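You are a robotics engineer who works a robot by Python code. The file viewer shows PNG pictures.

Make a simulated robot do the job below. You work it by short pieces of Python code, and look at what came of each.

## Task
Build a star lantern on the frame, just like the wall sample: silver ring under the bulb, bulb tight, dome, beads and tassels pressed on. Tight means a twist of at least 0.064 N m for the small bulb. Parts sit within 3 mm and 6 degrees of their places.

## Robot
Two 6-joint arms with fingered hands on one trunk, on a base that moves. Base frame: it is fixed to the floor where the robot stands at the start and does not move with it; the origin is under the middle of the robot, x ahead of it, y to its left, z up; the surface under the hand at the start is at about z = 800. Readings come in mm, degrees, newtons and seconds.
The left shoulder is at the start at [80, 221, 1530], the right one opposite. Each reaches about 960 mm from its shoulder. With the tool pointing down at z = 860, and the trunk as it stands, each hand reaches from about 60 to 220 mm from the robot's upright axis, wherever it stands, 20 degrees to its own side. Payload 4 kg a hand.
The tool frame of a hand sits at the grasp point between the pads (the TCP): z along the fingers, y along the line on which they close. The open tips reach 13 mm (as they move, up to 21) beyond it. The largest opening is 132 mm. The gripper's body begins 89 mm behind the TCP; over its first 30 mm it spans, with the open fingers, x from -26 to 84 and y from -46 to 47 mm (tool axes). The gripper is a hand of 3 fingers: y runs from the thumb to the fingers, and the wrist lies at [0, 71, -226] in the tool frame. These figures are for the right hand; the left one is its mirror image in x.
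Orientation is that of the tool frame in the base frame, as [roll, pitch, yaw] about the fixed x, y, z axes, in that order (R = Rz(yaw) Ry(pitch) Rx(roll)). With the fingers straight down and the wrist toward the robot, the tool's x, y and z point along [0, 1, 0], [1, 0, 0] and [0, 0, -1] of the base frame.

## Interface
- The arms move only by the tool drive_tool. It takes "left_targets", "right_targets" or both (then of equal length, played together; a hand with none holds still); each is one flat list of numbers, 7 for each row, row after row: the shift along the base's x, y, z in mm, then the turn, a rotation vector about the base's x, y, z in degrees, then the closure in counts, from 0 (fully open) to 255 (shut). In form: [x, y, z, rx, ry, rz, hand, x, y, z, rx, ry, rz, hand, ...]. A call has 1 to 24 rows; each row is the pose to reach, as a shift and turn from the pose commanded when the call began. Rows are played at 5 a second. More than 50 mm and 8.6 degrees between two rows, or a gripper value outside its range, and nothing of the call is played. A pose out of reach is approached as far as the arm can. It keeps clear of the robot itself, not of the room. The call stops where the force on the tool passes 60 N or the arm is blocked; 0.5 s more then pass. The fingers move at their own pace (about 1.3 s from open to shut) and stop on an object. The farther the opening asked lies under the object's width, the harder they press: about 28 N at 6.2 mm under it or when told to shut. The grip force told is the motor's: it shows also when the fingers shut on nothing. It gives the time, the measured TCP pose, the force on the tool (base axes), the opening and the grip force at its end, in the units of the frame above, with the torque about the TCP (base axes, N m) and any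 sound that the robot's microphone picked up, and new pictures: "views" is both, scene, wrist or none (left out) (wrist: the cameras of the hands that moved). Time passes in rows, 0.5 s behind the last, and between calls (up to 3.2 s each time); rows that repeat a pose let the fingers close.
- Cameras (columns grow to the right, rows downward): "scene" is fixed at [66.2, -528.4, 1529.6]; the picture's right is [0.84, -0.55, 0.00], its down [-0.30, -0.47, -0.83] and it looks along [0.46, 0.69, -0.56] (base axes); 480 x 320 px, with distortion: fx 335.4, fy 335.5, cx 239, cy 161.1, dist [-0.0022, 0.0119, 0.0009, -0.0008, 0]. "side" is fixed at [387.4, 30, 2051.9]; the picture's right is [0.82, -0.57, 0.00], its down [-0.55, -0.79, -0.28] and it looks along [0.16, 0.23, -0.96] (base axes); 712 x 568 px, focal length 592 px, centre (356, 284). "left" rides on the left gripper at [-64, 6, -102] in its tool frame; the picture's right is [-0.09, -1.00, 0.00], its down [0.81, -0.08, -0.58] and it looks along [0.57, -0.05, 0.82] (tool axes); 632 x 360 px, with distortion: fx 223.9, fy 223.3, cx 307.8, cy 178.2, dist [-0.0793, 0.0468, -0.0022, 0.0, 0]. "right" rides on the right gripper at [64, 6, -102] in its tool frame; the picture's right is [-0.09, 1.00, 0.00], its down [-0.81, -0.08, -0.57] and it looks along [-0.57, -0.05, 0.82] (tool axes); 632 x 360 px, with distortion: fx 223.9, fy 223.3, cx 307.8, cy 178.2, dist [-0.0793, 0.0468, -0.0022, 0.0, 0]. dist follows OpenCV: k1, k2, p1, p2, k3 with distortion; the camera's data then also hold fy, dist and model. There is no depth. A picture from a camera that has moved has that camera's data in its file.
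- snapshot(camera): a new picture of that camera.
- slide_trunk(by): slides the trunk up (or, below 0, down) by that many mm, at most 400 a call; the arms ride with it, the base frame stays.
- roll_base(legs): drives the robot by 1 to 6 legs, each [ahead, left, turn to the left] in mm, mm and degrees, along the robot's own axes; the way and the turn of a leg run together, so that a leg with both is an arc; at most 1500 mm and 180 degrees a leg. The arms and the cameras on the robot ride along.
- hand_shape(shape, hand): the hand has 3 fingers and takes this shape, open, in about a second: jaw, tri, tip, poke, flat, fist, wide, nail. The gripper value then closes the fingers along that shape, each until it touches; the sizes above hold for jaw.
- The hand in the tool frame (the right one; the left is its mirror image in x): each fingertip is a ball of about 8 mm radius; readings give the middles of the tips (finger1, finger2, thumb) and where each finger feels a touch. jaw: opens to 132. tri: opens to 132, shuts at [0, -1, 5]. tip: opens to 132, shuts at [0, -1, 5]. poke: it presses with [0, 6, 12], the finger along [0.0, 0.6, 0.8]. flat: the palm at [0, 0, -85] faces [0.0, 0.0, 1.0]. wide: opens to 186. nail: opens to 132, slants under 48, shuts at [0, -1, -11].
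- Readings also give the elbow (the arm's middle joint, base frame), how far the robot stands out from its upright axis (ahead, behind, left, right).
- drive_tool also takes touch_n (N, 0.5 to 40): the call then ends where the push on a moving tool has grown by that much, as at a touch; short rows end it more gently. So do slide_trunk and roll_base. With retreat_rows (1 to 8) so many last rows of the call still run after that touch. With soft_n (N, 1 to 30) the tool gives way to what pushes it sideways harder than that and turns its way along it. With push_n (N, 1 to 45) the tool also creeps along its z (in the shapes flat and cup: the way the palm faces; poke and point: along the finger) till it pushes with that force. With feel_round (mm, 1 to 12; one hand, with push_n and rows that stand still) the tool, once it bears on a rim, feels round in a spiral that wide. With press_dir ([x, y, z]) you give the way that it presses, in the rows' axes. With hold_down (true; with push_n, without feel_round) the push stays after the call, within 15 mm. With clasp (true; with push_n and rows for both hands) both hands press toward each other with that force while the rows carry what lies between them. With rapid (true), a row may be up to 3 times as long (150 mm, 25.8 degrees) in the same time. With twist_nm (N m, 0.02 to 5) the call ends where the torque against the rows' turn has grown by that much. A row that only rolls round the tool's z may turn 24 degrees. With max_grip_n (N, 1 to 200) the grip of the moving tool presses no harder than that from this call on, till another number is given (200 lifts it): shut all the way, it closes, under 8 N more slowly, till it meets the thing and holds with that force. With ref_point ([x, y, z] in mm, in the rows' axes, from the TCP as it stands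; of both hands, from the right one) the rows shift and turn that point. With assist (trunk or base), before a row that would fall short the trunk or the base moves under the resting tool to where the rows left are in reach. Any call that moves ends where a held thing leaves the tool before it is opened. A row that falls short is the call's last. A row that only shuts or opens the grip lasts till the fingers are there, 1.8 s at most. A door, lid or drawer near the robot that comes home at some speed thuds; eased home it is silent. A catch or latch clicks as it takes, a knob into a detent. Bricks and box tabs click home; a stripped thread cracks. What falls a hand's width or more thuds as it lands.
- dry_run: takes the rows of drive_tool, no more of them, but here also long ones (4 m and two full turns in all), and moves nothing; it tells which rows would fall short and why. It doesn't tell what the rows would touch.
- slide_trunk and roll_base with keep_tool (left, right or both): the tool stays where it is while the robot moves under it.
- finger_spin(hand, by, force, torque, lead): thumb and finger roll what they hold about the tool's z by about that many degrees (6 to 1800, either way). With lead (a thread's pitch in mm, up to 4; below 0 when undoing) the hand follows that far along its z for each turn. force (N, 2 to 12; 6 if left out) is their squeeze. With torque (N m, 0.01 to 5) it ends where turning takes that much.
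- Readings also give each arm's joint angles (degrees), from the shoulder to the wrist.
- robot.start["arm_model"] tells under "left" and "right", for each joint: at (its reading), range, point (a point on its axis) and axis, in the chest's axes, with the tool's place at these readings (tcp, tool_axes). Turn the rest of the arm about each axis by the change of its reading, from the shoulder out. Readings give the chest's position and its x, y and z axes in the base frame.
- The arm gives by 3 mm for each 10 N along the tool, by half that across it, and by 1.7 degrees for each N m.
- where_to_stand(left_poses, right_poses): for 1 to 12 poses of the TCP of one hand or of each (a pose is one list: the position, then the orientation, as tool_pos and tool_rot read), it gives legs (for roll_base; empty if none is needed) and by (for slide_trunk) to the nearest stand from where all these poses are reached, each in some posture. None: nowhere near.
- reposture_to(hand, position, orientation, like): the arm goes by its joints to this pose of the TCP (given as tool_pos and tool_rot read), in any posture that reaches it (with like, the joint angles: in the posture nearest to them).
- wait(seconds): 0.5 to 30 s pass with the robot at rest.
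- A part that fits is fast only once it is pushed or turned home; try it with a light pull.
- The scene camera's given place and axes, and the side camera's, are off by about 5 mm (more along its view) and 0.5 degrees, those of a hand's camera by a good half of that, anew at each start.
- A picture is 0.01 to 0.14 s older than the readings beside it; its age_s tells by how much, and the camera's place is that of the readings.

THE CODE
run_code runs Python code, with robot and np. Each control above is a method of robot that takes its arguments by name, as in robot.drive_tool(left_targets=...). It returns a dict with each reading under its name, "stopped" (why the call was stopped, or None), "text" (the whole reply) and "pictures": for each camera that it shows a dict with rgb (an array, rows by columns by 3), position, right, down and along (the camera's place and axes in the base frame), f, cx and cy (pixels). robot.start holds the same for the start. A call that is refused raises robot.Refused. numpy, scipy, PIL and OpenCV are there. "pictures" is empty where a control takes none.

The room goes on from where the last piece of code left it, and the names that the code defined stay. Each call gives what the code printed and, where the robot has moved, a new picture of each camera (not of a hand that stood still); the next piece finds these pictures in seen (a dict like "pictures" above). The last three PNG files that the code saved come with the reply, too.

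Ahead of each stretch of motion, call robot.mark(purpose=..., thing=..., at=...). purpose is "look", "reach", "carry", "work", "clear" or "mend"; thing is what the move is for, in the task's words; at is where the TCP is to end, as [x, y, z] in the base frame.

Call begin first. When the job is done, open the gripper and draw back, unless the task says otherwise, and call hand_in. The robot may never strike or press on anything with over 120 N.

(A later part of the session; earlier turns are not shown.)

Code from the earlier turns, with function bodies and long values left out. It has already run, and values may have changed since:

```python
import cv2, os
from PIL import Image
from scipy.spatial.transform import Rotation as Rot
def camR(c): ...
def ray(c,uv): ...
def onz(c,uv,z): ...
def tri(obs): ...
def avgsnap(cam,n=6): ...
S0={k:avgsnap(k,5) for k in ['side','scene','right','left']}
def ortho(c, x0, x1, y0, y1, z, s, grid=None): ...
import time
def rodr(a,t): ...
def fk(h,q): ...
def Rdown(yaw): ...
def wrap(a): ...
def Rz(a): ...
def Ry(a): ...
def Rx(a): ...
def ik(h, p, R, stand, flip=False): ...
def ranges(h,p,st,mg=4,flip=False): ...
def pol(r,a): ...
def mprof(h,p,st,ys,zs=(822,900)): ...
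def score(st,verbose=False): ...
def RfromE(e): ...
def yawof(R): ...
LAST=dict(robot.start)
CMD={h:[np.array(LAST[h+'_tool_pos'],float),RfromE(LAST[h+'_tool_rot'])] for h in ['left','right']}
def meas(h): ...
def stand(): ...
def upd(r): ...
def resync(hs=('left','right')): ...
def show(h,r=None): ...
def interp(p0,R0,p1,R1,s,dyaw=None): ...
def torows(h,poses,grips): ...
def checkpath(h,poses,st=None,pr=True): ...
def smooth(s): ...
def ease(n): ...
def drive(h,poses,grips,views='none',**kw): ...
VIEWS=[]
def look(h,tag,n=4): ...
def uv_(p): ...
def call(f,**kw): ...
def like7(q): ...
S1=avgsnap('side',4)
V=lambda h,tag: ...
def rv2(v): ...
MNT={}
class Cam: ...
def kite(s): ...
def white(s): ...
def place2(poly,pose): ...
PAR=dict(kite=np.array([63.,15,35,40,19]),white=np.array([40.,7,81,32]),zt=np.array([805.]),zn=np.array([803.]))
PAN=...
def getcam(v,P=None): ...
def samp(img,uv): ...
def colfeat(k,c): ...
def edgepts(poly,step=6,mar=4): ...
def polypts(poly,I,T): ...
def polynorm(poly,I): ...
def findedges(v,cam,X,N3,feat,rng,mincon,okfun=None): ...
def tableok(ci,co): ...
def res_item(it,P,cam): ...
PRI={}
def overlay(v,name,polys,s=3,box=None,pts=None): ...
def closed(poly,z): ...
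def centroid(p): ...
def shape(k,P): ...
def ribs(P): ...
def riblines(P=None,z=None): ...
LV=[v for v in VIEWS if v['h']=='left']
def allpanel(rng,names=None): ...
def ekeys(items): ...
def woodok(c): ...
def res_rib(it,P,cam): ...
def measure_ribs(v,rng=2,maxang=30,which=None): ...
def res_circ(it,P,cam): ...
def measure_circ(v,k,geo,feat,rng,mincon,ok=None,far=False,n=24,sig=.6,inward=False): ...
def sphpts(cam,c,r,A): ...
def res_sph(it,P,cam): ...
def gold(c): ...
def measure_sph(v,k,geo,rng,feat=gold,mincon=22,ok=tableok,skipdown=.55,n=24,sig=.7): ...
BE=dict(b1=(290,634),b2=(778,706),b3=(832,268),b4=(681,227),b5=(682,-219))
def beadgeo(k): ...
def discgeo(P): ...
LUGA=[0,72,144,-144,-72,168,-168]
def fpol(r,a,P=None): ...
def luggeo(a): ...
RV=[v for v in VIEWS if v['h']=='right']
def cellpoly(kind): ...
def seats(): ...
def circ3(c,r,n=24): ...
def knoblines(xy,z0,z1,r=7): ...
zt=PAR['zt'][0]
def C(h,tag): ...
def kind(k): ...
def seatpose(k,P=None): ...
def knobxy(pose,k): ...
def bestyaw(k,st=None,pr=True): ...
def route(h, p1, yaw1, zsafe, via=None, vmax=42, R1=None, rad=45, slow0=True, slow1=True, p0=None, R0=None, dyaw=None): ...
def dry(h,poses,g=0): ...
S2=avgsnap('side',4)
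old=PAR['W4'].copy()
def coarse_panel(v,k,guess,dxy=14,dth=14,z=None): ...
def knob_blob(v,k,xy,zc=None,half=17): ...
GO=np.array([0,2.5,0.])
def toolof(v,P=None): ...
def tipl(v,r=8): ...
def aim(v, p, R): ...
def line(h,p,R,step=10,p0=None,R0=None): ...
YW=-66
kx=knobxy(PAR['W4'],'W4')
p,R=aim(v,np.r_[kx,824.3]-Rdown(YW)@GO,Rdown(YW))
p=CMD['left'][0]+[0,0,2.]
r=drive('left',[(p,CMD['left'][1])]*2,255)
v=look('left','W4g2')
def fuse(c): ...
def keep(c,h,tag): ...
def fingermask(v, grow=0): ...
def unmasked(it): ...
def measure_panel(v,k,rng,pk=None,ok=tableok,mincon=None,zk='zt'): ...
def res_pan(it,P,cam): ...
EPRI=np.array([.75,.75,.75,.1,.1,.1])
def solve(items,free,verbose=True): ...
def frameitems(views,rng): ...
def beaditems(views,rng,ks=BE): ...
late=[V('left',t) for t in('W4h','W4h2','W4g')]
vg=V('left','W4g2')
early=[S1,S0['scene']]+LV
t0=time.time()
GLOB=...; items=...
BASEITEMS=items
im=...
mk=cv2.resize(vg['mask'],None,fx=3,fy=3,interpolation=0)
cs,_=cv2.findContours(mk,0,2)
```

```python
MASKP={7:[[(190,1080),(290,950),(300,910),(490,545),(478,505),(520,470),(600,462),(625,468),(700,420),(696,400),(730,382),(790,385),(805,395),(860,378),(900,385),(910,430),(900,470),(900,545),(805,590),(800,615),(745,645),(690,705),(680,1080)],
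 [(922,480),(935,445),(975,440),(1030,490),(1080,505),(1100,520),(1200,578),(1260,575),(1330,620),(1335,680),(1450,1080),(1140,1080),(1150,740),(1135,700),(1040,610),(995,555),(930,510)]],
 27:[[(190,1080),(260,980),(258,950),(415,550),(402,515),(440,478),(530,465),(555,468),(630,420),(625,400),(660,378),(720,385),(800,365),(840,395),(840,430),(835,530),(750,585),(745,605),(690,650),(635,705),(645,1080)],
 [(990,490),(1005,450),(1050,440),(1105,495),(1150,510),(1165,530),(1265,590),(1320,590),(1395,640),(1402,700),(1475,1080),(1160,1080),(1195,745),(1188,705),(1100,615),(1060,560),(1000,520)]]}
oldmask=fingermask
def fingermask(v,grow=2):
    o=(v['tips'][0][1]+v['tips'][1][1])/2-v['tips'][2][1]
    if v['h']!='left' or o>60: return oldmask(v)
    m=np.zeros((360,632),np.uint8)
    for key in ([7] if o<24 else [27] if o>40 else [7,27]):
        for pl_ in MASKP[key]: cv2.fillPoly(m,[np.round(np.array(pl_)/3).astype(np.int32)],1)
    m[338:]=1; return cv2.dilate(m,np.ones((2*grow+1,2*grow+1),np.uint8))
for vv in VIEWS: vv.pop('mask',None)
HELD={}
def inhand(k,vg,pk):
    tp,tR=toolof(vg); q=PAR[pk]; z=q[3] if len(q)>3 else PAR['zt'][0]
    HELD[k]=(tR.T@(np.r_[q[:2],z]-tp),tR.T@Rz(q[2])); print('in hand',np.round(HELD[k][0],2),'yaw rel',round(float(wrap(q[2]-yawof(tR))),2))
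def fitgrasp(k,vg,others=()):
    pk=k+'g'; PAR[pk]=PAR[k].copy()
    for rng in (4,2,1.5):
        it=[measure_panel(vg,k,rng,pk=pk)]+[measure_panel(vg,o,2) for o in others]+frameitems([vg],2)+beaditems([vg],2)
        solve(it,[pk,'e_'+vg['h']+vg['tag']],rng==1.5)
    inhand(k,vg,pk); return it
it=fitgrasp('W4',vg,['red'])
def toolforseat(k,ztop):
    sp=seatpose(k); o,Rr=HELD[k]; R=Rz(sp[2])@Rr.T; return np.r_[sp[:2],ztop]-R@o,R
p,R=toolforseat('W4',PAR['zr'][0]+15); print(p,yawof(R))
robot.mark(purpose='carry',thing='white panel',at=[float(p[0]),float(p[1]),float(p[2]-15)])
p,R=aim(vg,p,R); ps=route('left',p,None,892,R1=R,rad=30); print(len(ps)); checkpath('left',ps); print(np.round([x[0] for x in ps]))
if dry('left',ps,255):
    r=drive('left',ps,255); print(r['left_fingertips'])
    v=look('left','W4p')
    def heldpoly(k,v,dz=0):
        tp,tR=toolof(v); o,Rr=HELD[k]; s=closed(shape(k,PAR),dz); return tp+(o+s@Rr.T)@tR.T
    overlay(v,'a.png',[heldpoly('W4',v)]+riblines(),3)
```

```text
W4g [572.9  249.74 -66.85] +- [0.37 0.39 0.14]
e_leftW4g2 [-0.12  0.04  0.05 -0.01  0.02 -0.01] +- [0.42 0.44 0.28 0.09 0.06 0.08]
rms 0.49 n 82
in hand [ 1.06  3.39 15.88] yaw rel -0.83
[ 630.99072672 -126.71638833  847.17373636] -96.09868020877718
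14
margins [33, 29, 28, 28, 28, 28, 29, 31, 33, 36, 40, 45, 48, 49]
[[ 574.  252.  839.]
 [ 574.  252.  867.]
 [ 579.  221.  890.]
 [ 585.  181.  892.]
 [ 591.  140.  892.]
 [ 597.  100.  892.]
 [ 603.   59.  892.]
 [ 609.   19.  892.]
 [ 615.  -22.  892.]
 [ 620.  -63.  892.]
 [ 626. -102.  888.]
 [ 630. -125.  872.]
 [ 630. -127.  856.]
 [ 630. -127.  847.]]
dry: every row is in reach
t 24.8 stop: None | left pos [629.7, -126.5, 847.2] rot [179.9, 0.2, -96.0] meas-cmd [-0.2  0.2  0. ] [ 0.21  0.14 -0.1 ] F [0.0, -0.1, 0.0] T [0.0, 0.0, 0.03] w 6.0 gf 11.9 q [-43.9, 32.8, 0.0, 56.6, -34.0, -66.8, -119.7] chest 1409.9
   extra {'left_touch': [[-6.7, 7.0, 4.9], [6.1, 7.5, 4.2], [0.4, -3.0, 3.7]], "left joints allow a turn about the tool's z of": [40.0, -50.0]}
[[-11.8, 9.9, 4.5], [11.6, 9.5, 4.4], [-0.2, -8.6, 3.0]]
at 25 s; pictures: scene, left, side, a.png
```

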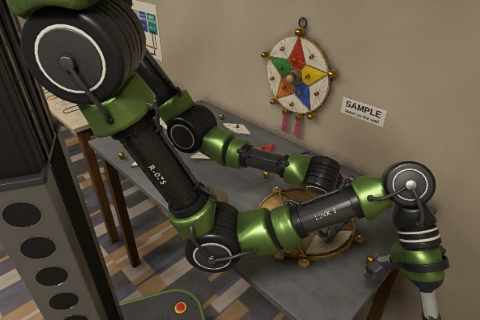

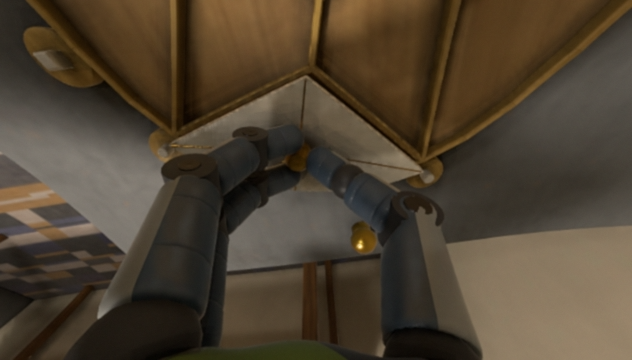

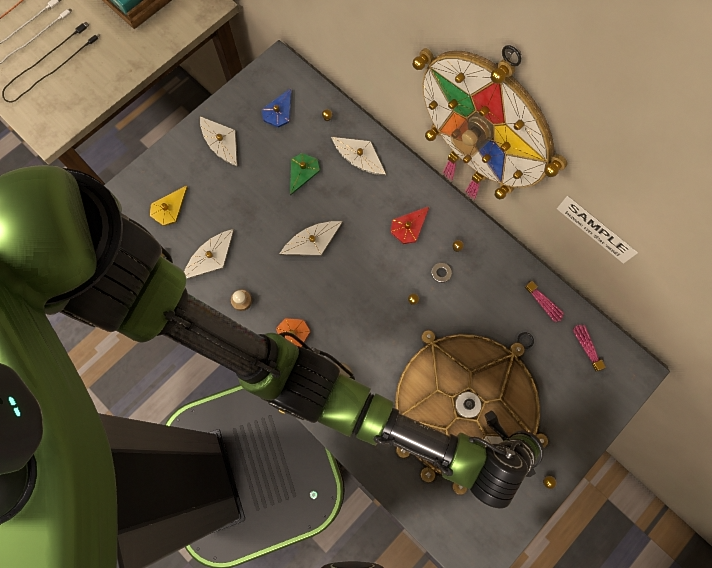

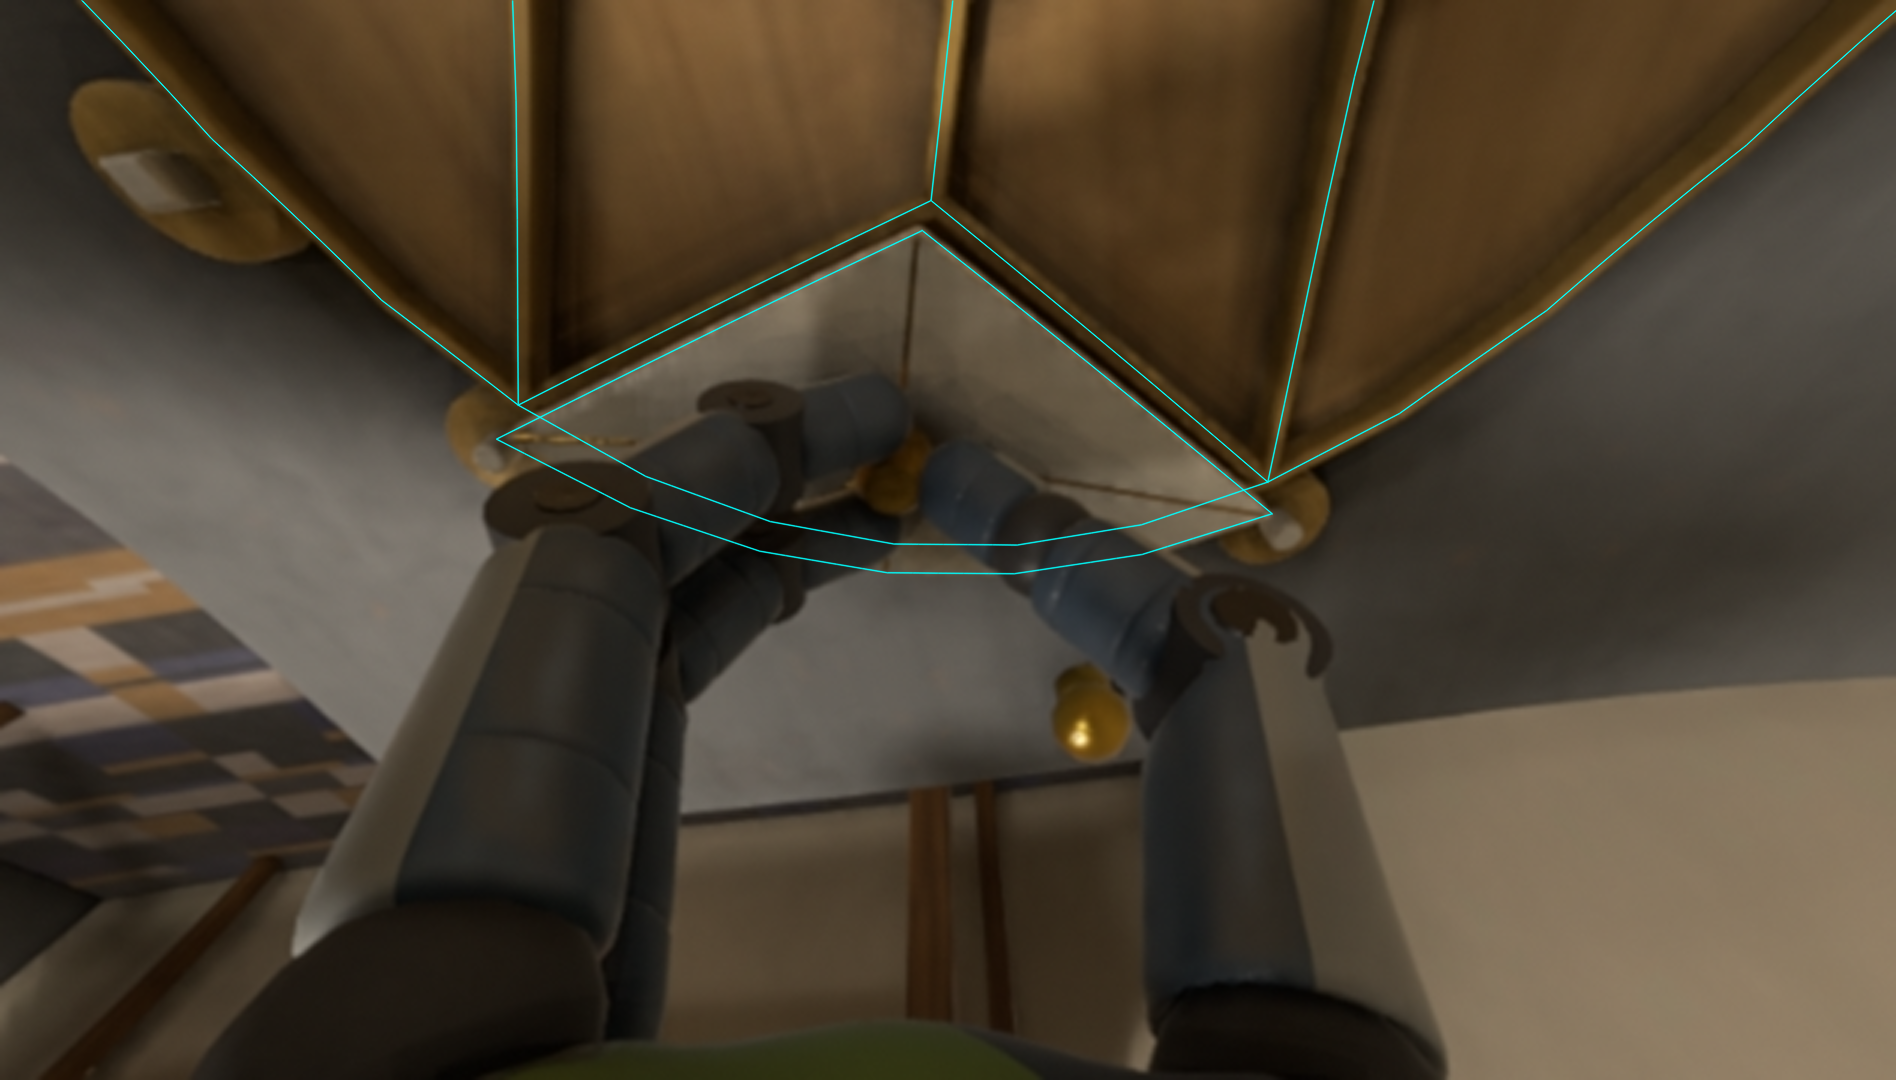

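```python
def hidemask(v,k):
    m=fingermask(v); cam=getcam(v)
    u=np.r_[cam.proj(heldpoly(k,v)),cam.proj(heldpoly(k,v,-8))]; m2=np.zeros_like(m); cv2.fillConvexPoly(m2,cv2.convexHull(np.round(u).astype(np.int32)),1)
    v['mask']=m|cv2.dilate(m2,np.ones((7,7),np.uint8))
def closeitems(v,rng):
    it=[measure_ribs(v,rng,50),measure_circ(v,'disc',discgeo,lambda c:c[...,2],rng,30,far=8)]
    for a in LUGA: it.append(measure_circ(v,'lug',luggeo(a),gold,rng,18,tableok,far=5,n=24,sig=1.))
    return [j for j in map(unmasked,it) if j]+beaditems([v],rng,[b for b in BE if b not in DONE])
DONE=[]
hidemask(v,'W4')
for rng in (5,3,2):
    it=closeitems(v,rng); solve(it,['e_leftW4p'],rng==2)
for i in it: print(i['k'],len(i['uv']),np.round(np.mean(res_item(i,PAR,getcam(v))),2),np.round(np.std(res_item(i,PAR,getcam(v))),2))
def heldworld(k,v):
    tp,tR=toolof(v); o,Rr=HELD[k]; return np.r_[tp+tR@o,yawof(tR@Rr)]
hw=heldworld('W4',v); sp=seatpose('W4'); print('held',hw,'seat',sp)
overlay(v,'a.png',[heldpoly('W4',v)]+riblines()+[circ3(*luggeo(a)(PAR)) for a in LUGA],3,pts=np.concatenate([i['uv'] for i in it]))
im=cv2.resize(np.clip(v['rgb'][0:200,0:330]*1.9,0,255).astype(np.uint8),None,fx=5,fy=5,interpolation=cv2.INTER_CUBIC); Image.fromarray(im).save('b.png')
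```

```text
e_leftW4p [-0.24  0.59  0.6   0.12  0.02 -0.04] +- [0.32 0.26 0.17 0.08 0.07 0.06]
rms 0.48 n 91
rib 34 -0.18 0.49
lug 8 0.09 0.17
lug 13 -0.05 0.17
lug 14 -0.09 0.25
b5 16 -0.7 0.51
held [ 626.13562724 -125.96508987  832.44671357  -96.86597005] seat [ 627.55137994 -127.37604649  -96.92986575]
at 25 s; pictures: a.png, b.png
```

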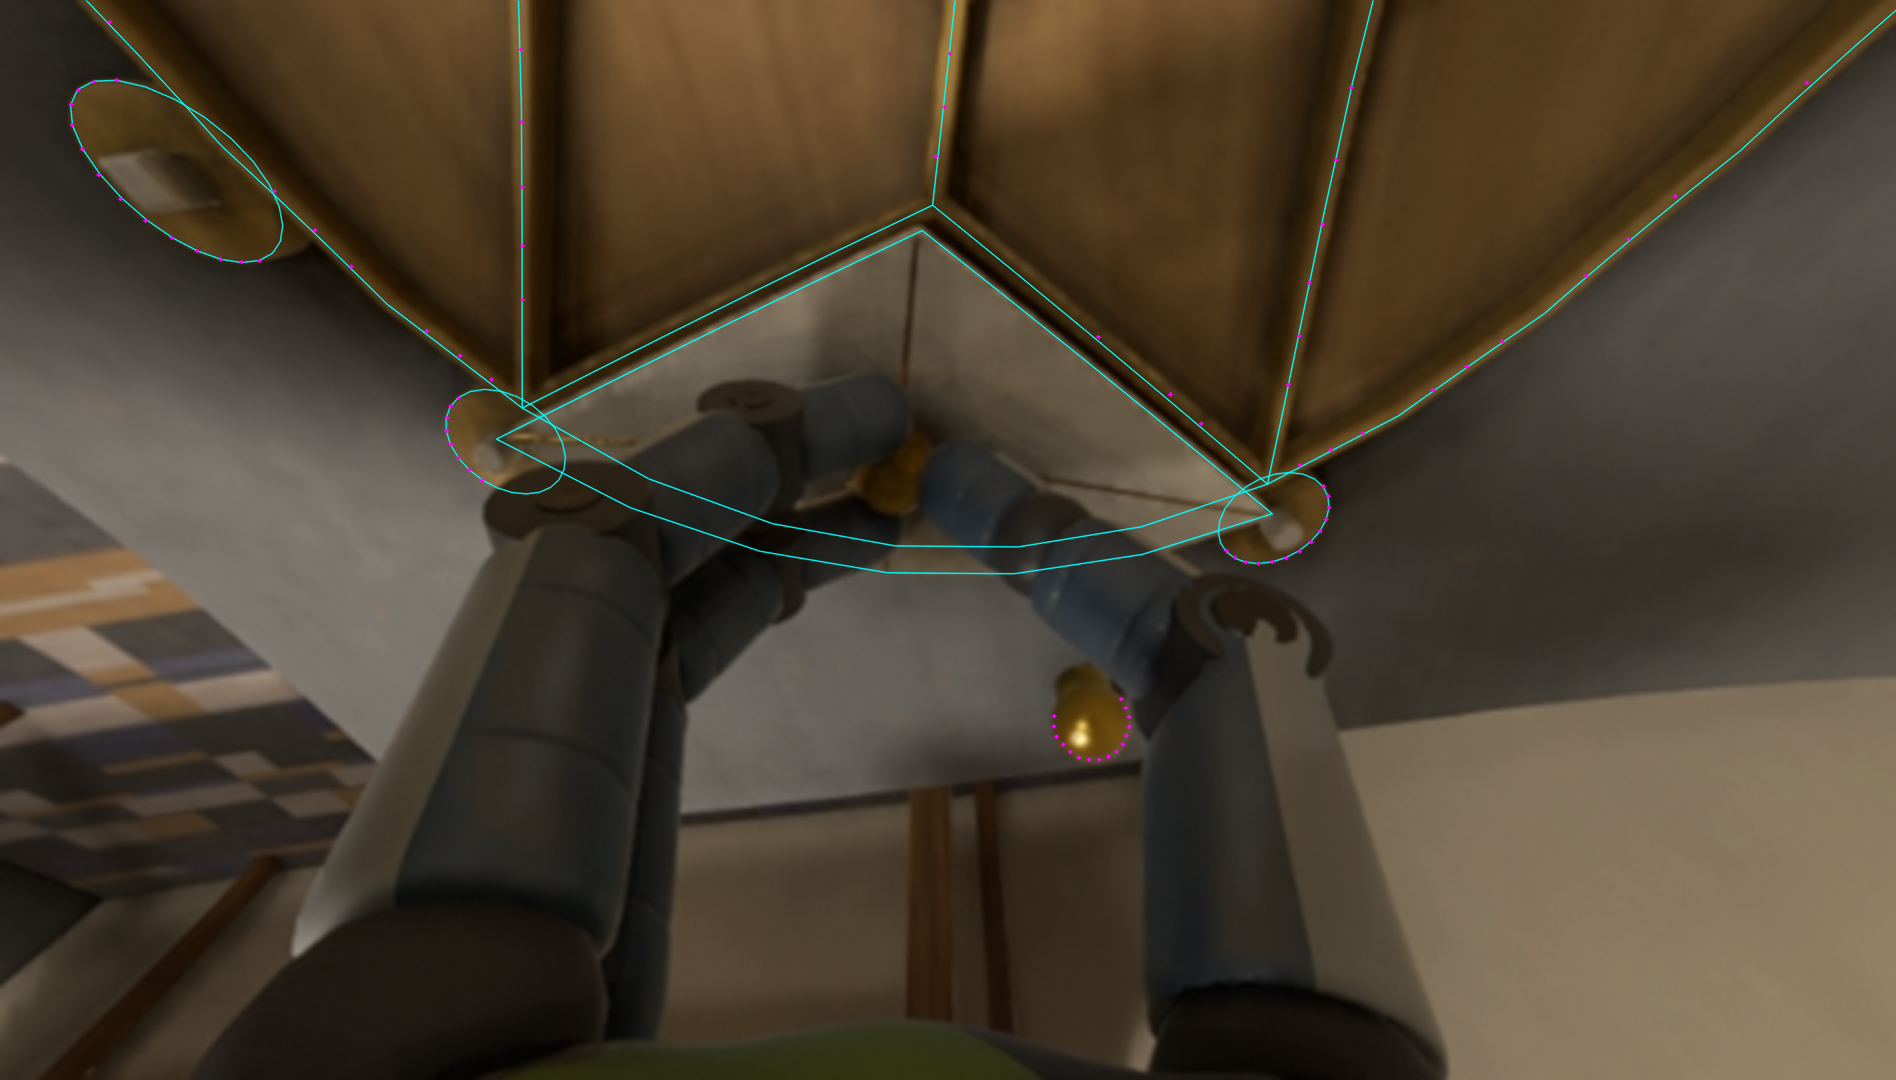

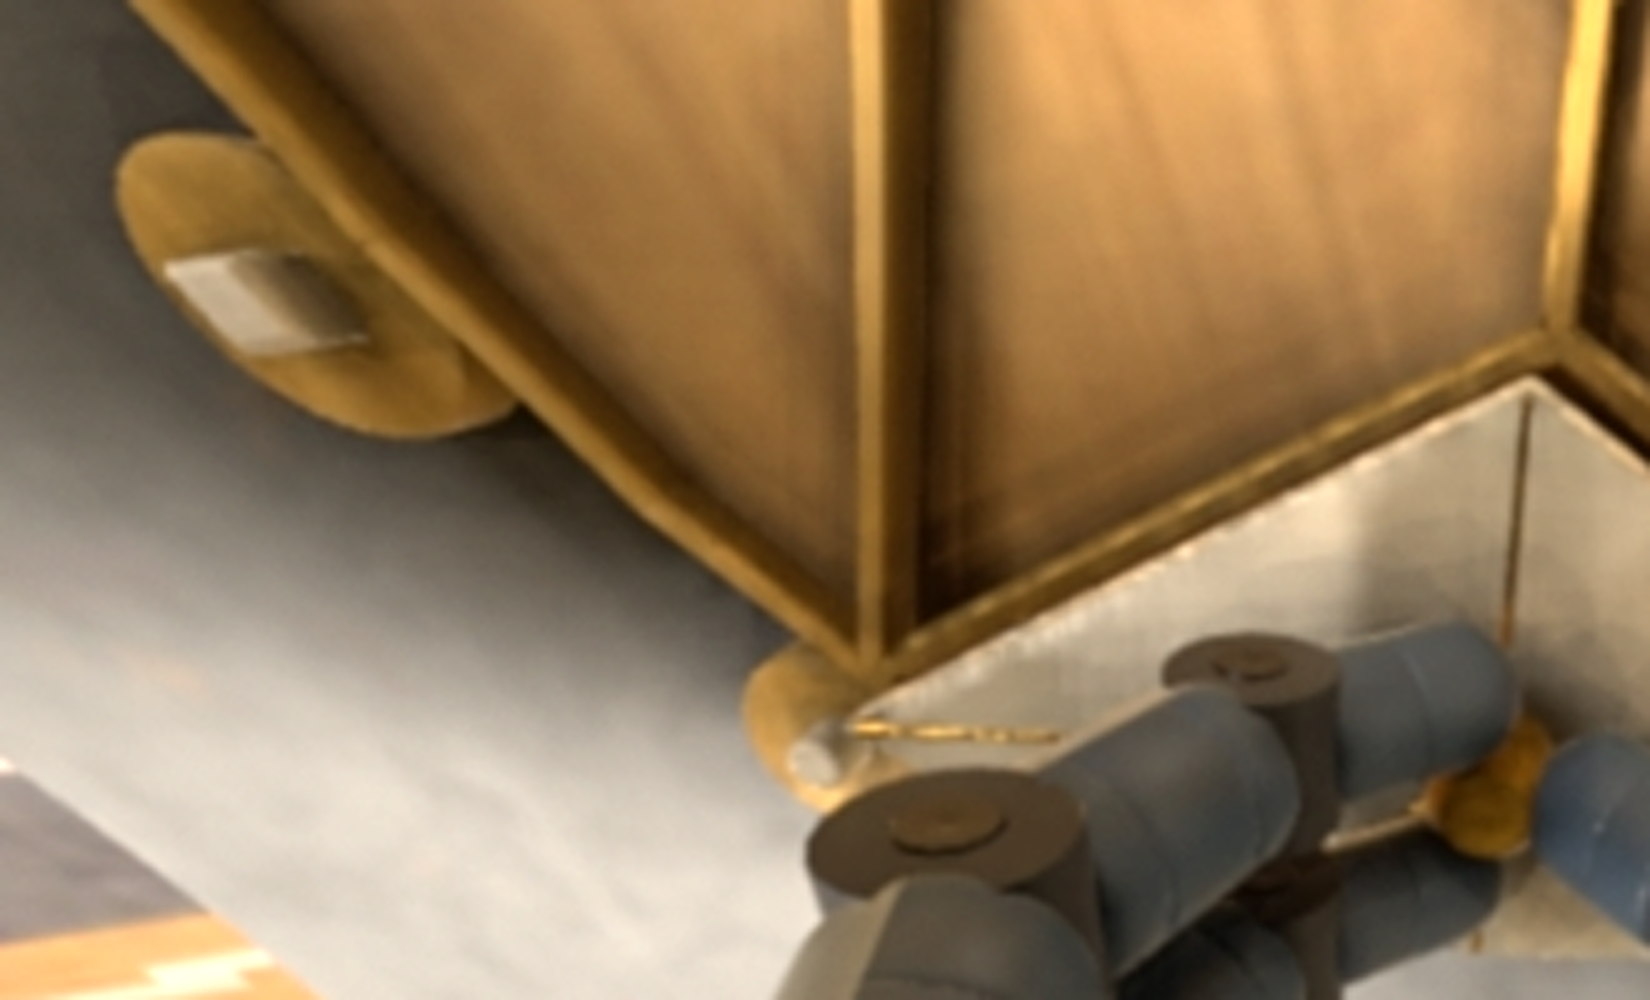

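```python
def closeitems(v,rng,beads=False):
    it=[measure_ribs(v,rng,50),measure_circ(v,'disc',discgeo,lambda c:c[...,2],rng,30,far=8)]
    for a in LUGA: it.append(measure_circ(v,'lug',luggeo(a),gold,rng,18,tableok,far=5,n=24,sig=1.3))
    return [j for j in map(unmasked,it) if j]+(beaditems([v],rng,[b for b in BE if b not in DONE]) if beads else [])
it=closeitems(v,2); BASEITEMS+=it
def globalfit(verbose=True):
    solve(BASEITEMS,list(PAN)+['W4old','W4g2']+list(BE)+GLOB+ekeys(BASEITEMS),verbose and GLOB); seats()
globalfit()
fitgrasp('W4',vg,['red'])
it=closeitems(v,2); solve(it,['e_leftW4p'])
hw=heldworld('W4',v); sp=seatpose('W4'); print('held',hw,'seat',sp)
p,R=toolforseat('W4',PAR['zr'][0]+9); p,R=aim(v,p,R); print(p-CMD['left'][0])
ps=[(p,R)]+line('left',p-[0,0,13],R,3,p,R)
r=drive('left',ps,255,touch_n=2.5); print(r['left_fingertips'])
v2=look('left','W4s'); hidemask(v2,'W4')
for rng in (4,2): it=closeitems(v2,rng); solve(it,['e_leftW4s'],rng==2)
print('held',heldworld('W4',v2),'seat',seatpose('W4'),'rib',PAR['zr'])
overlay(v2,'a.png',[heldpoly('W4',v2)]+riblines(),4,(100,20,500,230))
```

```text
kite [68.02 16.72 37.01 40.22 19.61] +- [1.75 1.74 0.12 1.74 0.26]
white [42.18  5.29 81.1  30.31] +- [1.74 1.73 0.2  1.73]
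zt [809.] +- [1.74]
al [0.17 0.34] +- [0.05 0.05]
frame [641.22 -15.41  11.09] +- [0.55 0.54 0.07]
fgeo [146.05  67.92  36.45] +- [0.19 0.18 0.21]
zr [816.02] +- [1.74]
disc [821.79  25.78] +- [1.76 0.15]
lug [161.88 810.95  13.87] +- [0.28 1.76 0.13]
bead [816.02  10.91] +- [1.75 0.08]
cam_left [ 1.97  1.96 -0.17 -0.08 -0.04  0.26] +- [0.5  1.09 1.42 0.07 0.07 0.06]
cam_right [ 1.08 -0.04  1.6  -0.05 -0.2   0.04] +- [1.05 1.43 1.54 0.16 0.11 0.1 ]
cam_side [ 3.08 -0.5  -2.05 -0.09 -0.1  -0.  ] +- [2.14 2.   1.92 0.08 0.09 0.07]
cam_scene [ 0.18 -0.13 -0.79  0.34 -0.13  0.03] +- [1.66 1.86 1.62 0.06 0.08 0.06]
rms 0.29 n 3884
k radius 71.97535803365963 inset 2.4947924405706865 gaps [2.48 2.69 2.29 2.69 2.48] cell centroid [72.75170847  0.        ]
w radius 113.07796764374507 inset 2.5677507988624946 gaps [2.57 2.55 2.57 2.58 2.58 2.57 2.55 2.57] cell centroid [113.16178788   0.        ]
W4g [572.81 249.63 -66.86] +- [0.37 0.39 0.14]
e_leftW4g2 [-0.08  0.02 -0.05 -0.01  0.02 -0.01] +- [0.42 0.44 0.28 0.09 0.06 0.08]
rms 0.49 n 82
in hand [ 1.09  3.53 15.87] yaw rel -0.84
e_leftW4p [-0.23  0.34  0.47  0.03 -0.01 -0.05] +- [0.33 0.29 0.19 0.09 0.08 0.07]
rms 0.29 n 76
held [ 626.0351735  -126.41238209  832.42627194  -96.87934547] seat [ 627.62219326 -127.67148659  -96.90911204]
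[ 1.52893272 -1.23099107 -7.39275906]
t 26.6 stop: stopped in row 6 (left hand): the force on the tool changed by as much as was asked; the commanded pose now lies on the row's line, as far along as the tool got | left pos [633.0, -128.5, 832.2] rot [-179.8, 0.1, -96.1] meas-cmd [0. 0. 0.] [0. 0. 0.] F [-0.5, 0.1, 1.4] T [-0.01, 0.06, 0.04] w 6.0 gf 12.0 q [-43.9, 33.8, 0.0, 52.4, -35.1, -63.8, -117.6] chest 1409.9
   extra {'left_touch': [[-7.4, 6.4, 7.5], [5.9, 6.0, 4.4], [-0.1, -2.8, 3.1]], "left joints allow a turn about the tool's z of": [40.0, -40.0], 'stopped in row 6 (left hand)': "the force on the tool changed by as much as was asked; the commanded pose now lies on the row's line, as far along as the tool got"}
[[-11.8, 9.9, 4.5], [12.3, 8.4, 4.8], [-0.2, -8.6, 3.0]]
e_leftW4s [-0.47 -0.22  0.37  0.01  0.02 -0.01] +- [0.32 0.29 0.22 0.09 0.08 0.07]
rms 0.35 n 68
held [ 628.68013775 -128.91379185  817.03043666  -96.96427722] seat [ 627.62219326 -127.67148659  -96.90911204] rib [816.02146259]
at 27 s; pictures: scene, left, side, a.png
```

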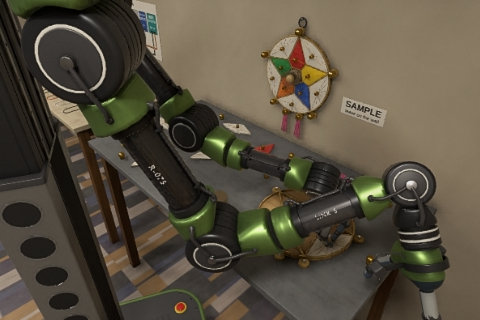

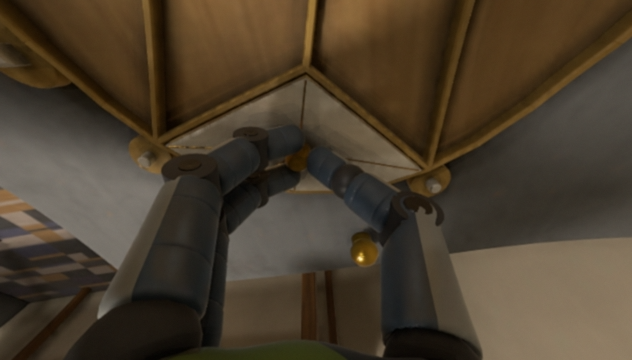

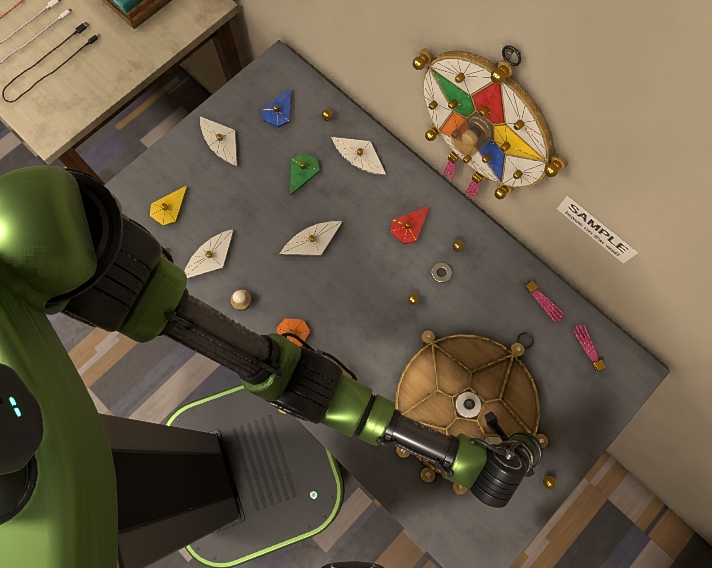

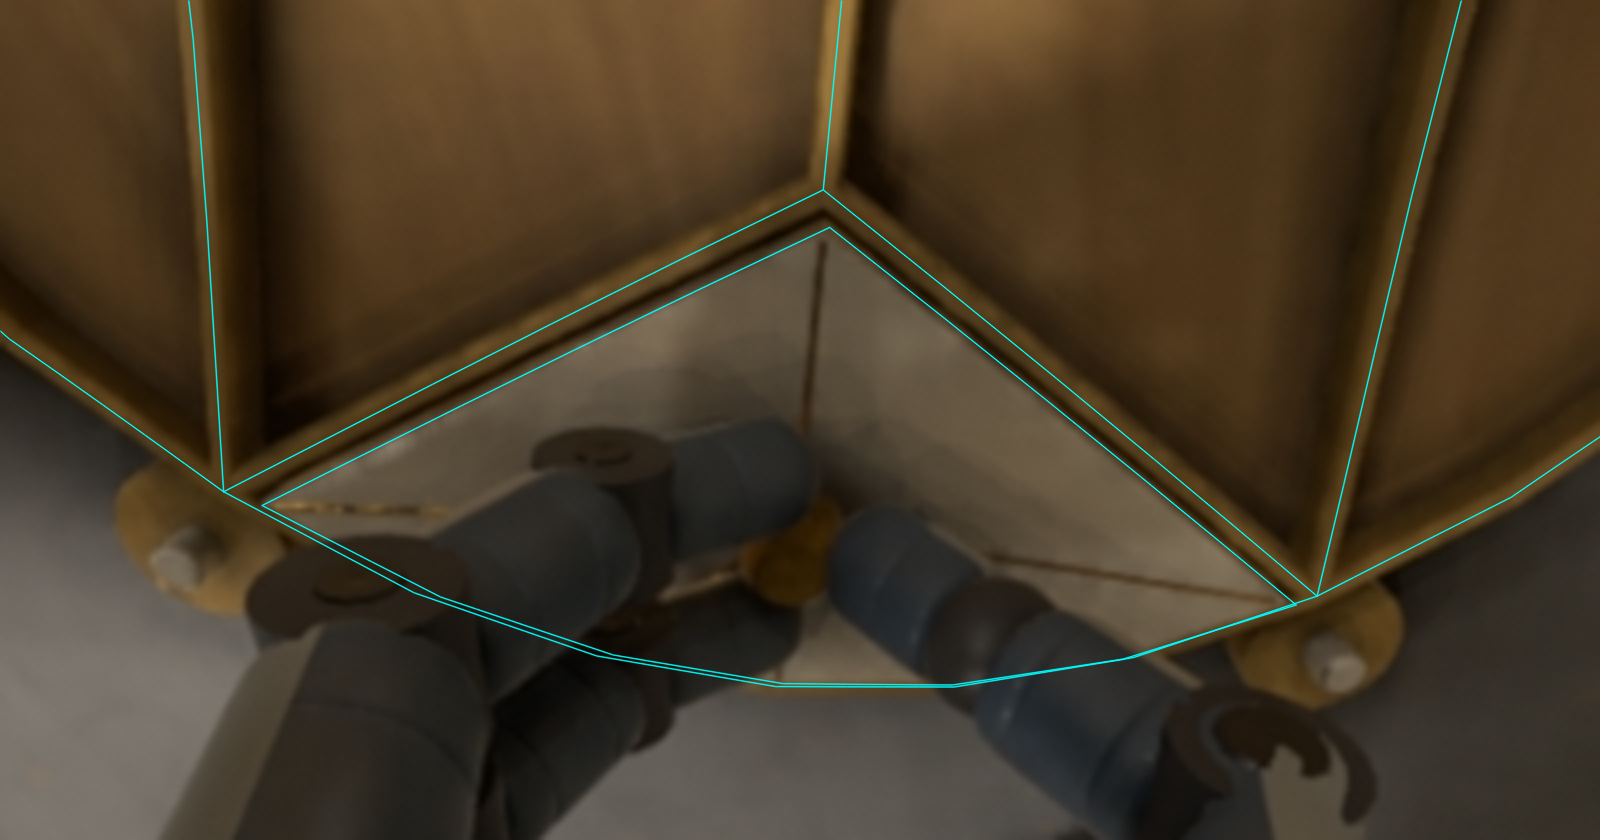

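```python
robot.mark(purpose='clear',thing='white panel',at=[float(x) for x in CMD['left'][0]+[0,0,2]])
r=drive('left',[(CMD['left'][0]+[0,0,.5],CMD['left'][1]),(CMD['left'][0]+[0,0,1.5],CMD['left'][1])],204)
v3=look('left','W4r'); 
def notwood(ci,co): return True
def checkseat(k,v,pr=True):
    pk=k+'s'; PAR.setdefault(pk,np.r_[seatpose(k),PAR['zr'][0]+1]); ek='e_'+v['h']+v['tag']
    for rng in (3,2,1.5):
        it=closeitems(v,rng); solve(it,[ek],False) if it and ek in PAR else None
        f=(lambda c:c[...,2]) if k[0]=='W' else {'red':lambda c:100*(c[...,0]-c[...,1])/(c[...,0]+10),'orange':lambda c:150*(c[...,0]-c[...,1])/(c[...,0]+10),'yellow':lambda c:c[...,1],'green':lambda c:c[...,1]-c[...,0],'blue':lambda c:c[...,2]-c[...,0]}[k]
        cam=getcam(v); poly=place2(shape(k,PAR),PAR[pk]); I,T=edgepts(poly,4); X=np.c_[polypts(poly,I,T),np.full(len(I),PAR[pk][3])]; N=np.c_[polynorm(poly,I),np.zeros(len(I))]
        e=findedges(v,cam,X,N,f,rng,10); i=e[:,0].astype(int)
        m=unmasked(dict(v=v,k=k,pk=pk,I=I[i],T=T[i],w=np.zeros(len(i)),sig=np.full(len(i),.7),uv=e[:,1:3],n=e[:,3:5],type='pan',fn=res_pan))
        PRI[pk]=(np.r_[seatpose(k),PAR['zr'][0]+1],np.array([3,3,3,3.])); solve([m],[pk],False)
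    d=PAR[pk]-np.r_[seatpose(k),PAR['zr'][0]]
    if pr: print(k,'seat error xy,yaw, top over ribs',np.round(d,2),len(m['uv']))
    return closed(place2(shape(k,PAR),PAR[pk]),PAR[pk][3])
pl_=checkseat('W4',v3)
def bright(v,g=1.7): w=dict(v); w['rgb']=np.clip(v['rgb']*g,0,255).astype(np.uint8); return w
overlay(bright(v3),'a.png',[pl_]+riblines(),4,(100,20,500,230))
overlay(bright(v3),'b.png',[],4,(100,20,500,230))
```

```text
t 28.2 stop: None | left pos [631.8, -127.1, 833.4] rot [-179.7, 0.0, -96.1] meas-cmd [-1.2  1.4 -0.3] [-0.11 -0.09 -0.  ] F [1.3, -0.4, -0.4] T [0.03, -0.01, 0.02] w 29.4 gf 0.1 q [-43.9, 33.5, 0.0, 53.2, -35.0, -64.1, -117.8] chest 1409.9
   extra {"left joints allow a turn about the tool's z of": [40.0, -40.0]}
W4 seat error xy,yaw, top over ribs [-0.89 -0.24 -0.25  1.06] 60
at 28 s; pictures: scene, left, side, a.png, b.png
```

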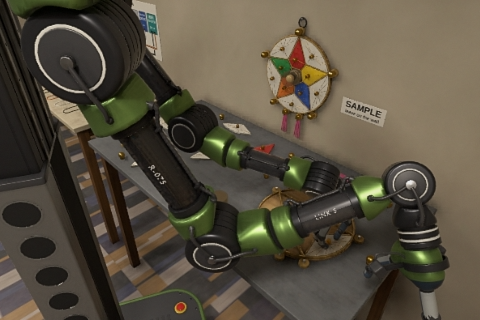

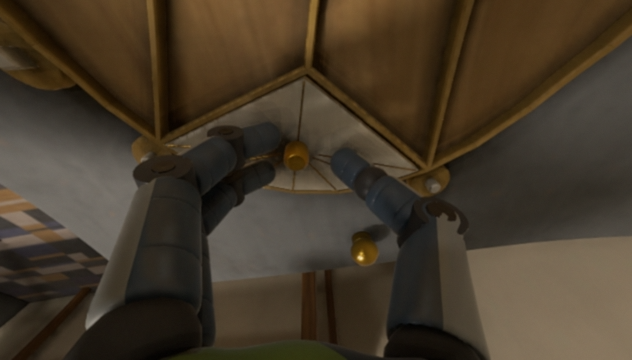

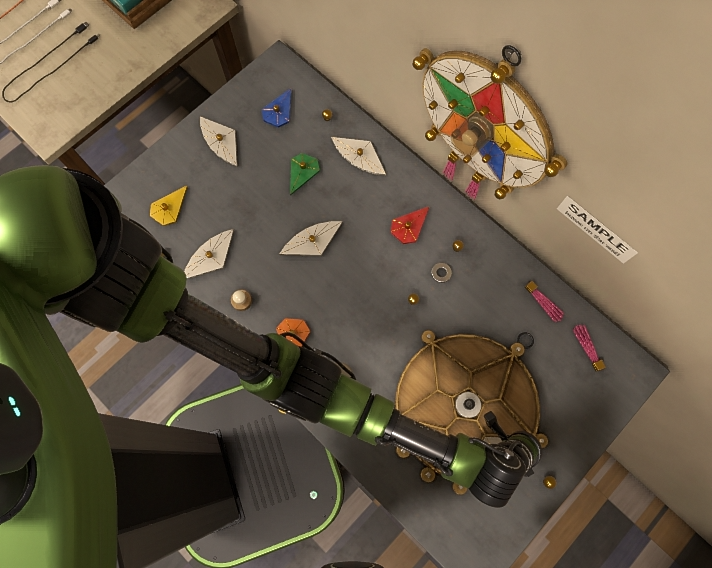

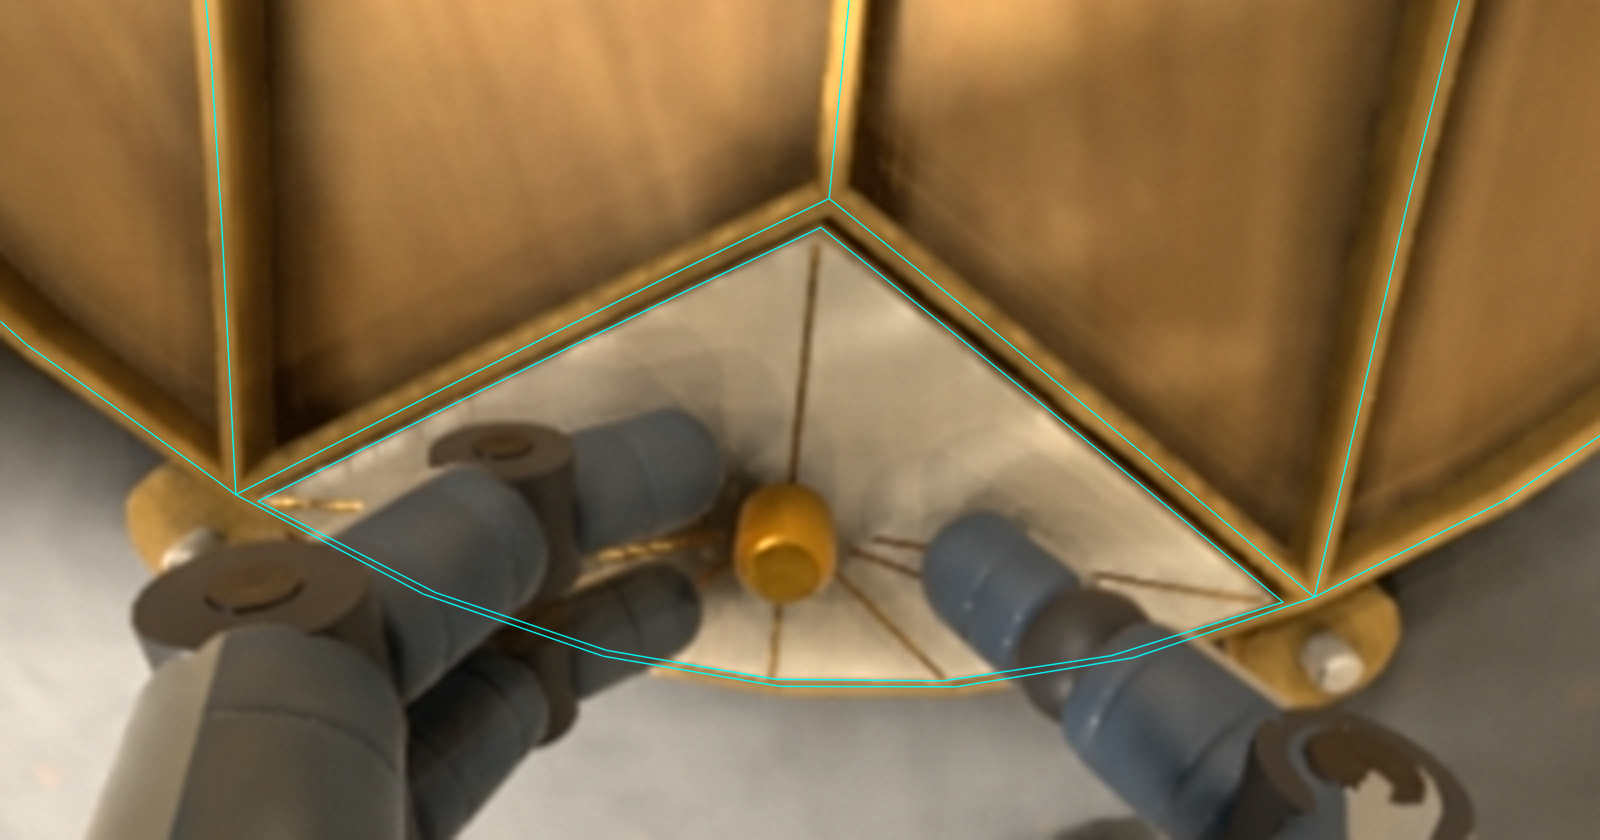

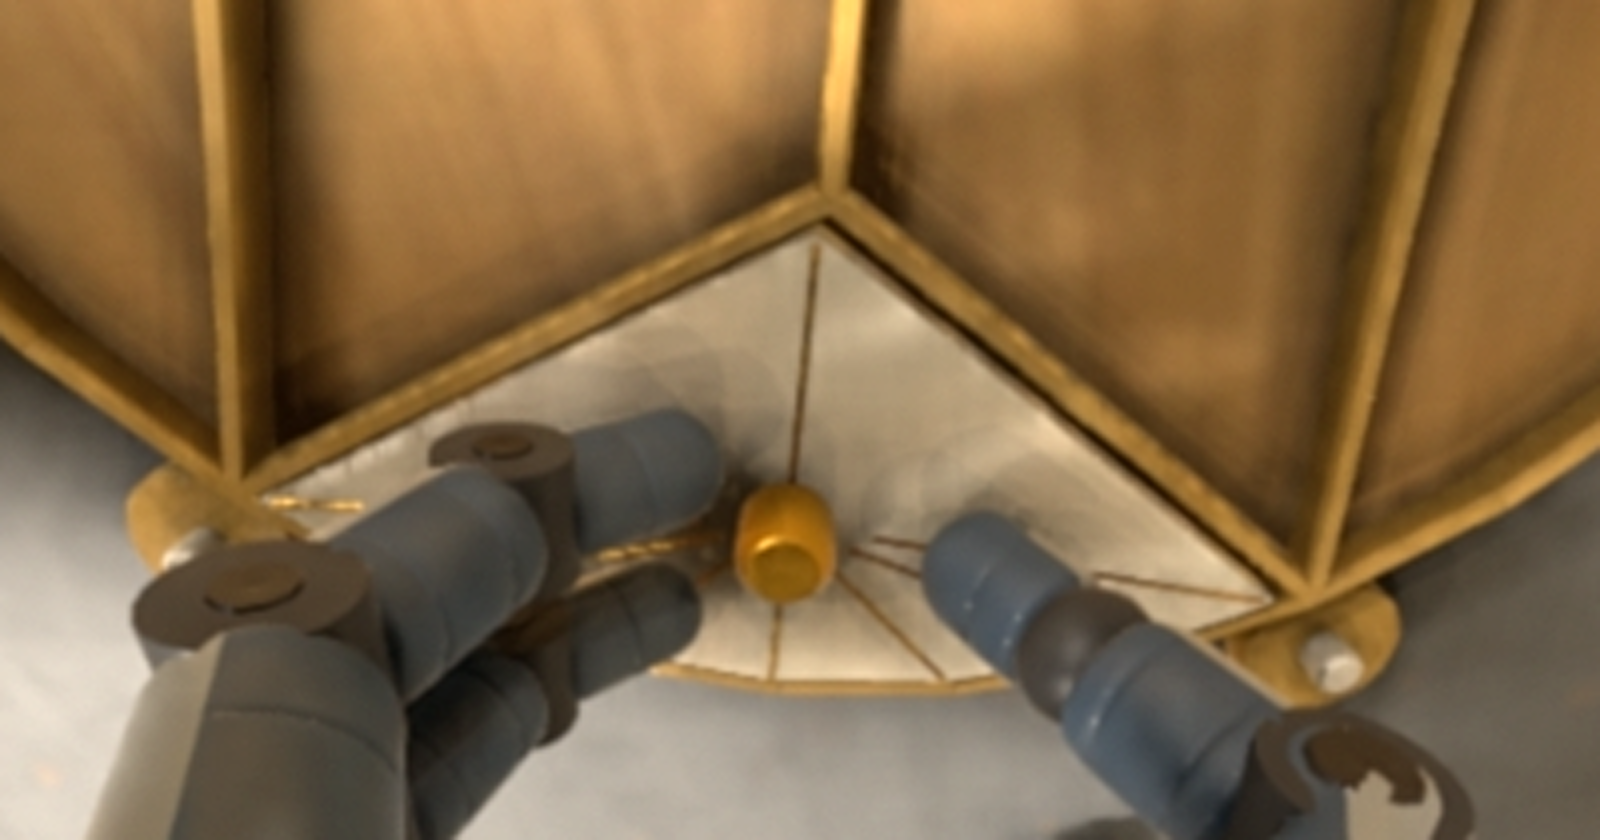

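```python
DONE=['W4']; GZ={'w':826.5,'k':833.5}; PLAN={}
def fitroute(h,p,R,zsafe,g=0,rad=35,dyaw=None,st=None,via0=None,minmg=3):
    best=None; st=st or stand(); sh=np.array(st[:2])+(Rz(st[2])@[83,221 if h=='left' else -221,0])[:2]; p0=CMD[h][0]
    for bul in (0,40,80,120,160):
        via=via0
        if bul:
            d=p[:2]-p0[:2]; n=np.array([d[1],-d[0]])/np.linalg.norm(d); n*=np.sign(n@((p[:2]+p0[:2])/2-sh))
            via=[np.r_[p0[:2]+d*t+n*bul*4*t*(1-t),zsafe] for t in(.25,.5,.75)]
        for vmax in (44,48.5,56,64):
            ps=route(h,p,None,zsafe,via=via,R1=R,rad=rad,vmax=vmax,dyaw=dyaw)
            if len(ps)<=24: break
        m=min(o[1] for o in checkpath(h,ps,st,False))
        if best is None or m>best[0]+.5: best=(m,ps,vmax>49,bul)
        if m>=minmg+3 or via0: break
    print('route rows',len(best[1]),'margin',round(best[0],1),'rapid',best[2],'bulge',best[3]); return best[1],({'rapid':True} if best[2] else {})
def go(h,p,R,zsafe,g,**k):
    ps,kw=fitroute(h,np.array(p,float),R,zsafe,**k)
    if not dry(h,ps,int(np.atleast_1d(g)[-1])): raise RuntimeError('out of reach')
    if not np.isscalar(g): g=list(g)+[g[-1]]*(len(ps)-len(g))
    return drive(h,ps,g,**kw)
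NAME=lambda k:('white' if k[0]=='W' else k)+' panel'
def loose(): return [o for o in PAN if o not in DONE]
def sidecheck(tag):
    s=avgsnap('side',2); s['h']='side'; s['tag']=tag; return s
def reach(k,yaw=None):
    y,d=bestyaw(k); y=y if yaw is None else yaw; PLAN[k]=y; tgt=np.r_[knobxy(PAR[k],k),GZ[kind(k)]]-Rdown(y)@GO
    robot.mark(purpose='reach',thing=NAME(k),at=[float(x) for x in tgt])
    go('left',tgt+[0,0,22],Rdown(y),885,204)
    return hover(k)
def hover(k,tag='h'):
    v=look('left',k+tag); ek='e_left'+k+tag; pk=k+'hh'
    sc,pose=coarse_panel(v,k,PAR[k],6,4); PAR[pk]=pose; PRI[pk]=(PAR[k].copy(),np.array([.6,.6,.5]))
    for rng in (3,2,1.5):
        m=measure_panel(v,k,rng,pk=pk); it=[m]+[measure_panel(v,o,2) for o in loose() if o!=k]+beaditems([v],2,[b for b in BE if b not in DONE])
        solve(it,[pk,ek],False)
    tp,tR=toolof(v); kx=knobxy(PAR[pk],k)
    print('score',round(sc),'pts',0 if m is None else len(m['uv']),'shift vs known',np.round(PAR[pk]-PAR[k],2),'e',np.round(PAR[ek],2),'knob in tool',np.round(tR.T@(np.r_[kx,GZ[kind(k)]]-tp),1),'tool-cmd',np.round(tp-CMD['left'][0],1))
    z0=811.5 if k[0]=='W' else 818.5
    overlay(v,'a.png',[closed(place2(shape(k,PAR),PAR[pk]),PAR['zt'][0])]+knoblines(kx,z0,z0+13,7),3,(100,0,520,260),pts=None if m is None else m['uv'])
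    v['ok']=m is not None and len(m['uv'])>18 and np.abs(PAR[pk]-PAR[k]).max()<2.5 and sc>12
    return v
vh=reach('yellow'); print(vh['ok'])
```

```text
yellow d -81 best 18 margin 22.9 ok range (np.int64(-4), np.int64(44))
route rows 23 margin 10.5 rapid False bulge 0
dry: left hand would fall short: row 15, 16, 17, 18, 19, 20, 21, 22, 23 (row 15: the arm would meet the robot's body; short by 37.0 mm and 5.0 degrees; another posture of the arm reaches the last pose; with assist the robot looks for a place from which the rows are
Traceback (most recent call last):
  File "code31", line 43, in <module>
    vh=reach('yellow'); print(vh['ok'])
  File "code31", line 29, in reach
    go('left',tgt+[0,0,22],Rdown(y),885,204)
    ~~^^^^^^^^^^^^^^^^^^^^^^^^^^^^^^^^^^^^^^
  File "code31", line 19, in go
    if not dry(h,ps,int(np.atleast_1d(g)[-1])): raise RuntimeError('out of reach')
                                                ^^^^^^^^^^^^^^^^^^^^^^^^^^^^^^^^^^
RuntimeError: out of reach
at 28 s; pictures: scene, side
```

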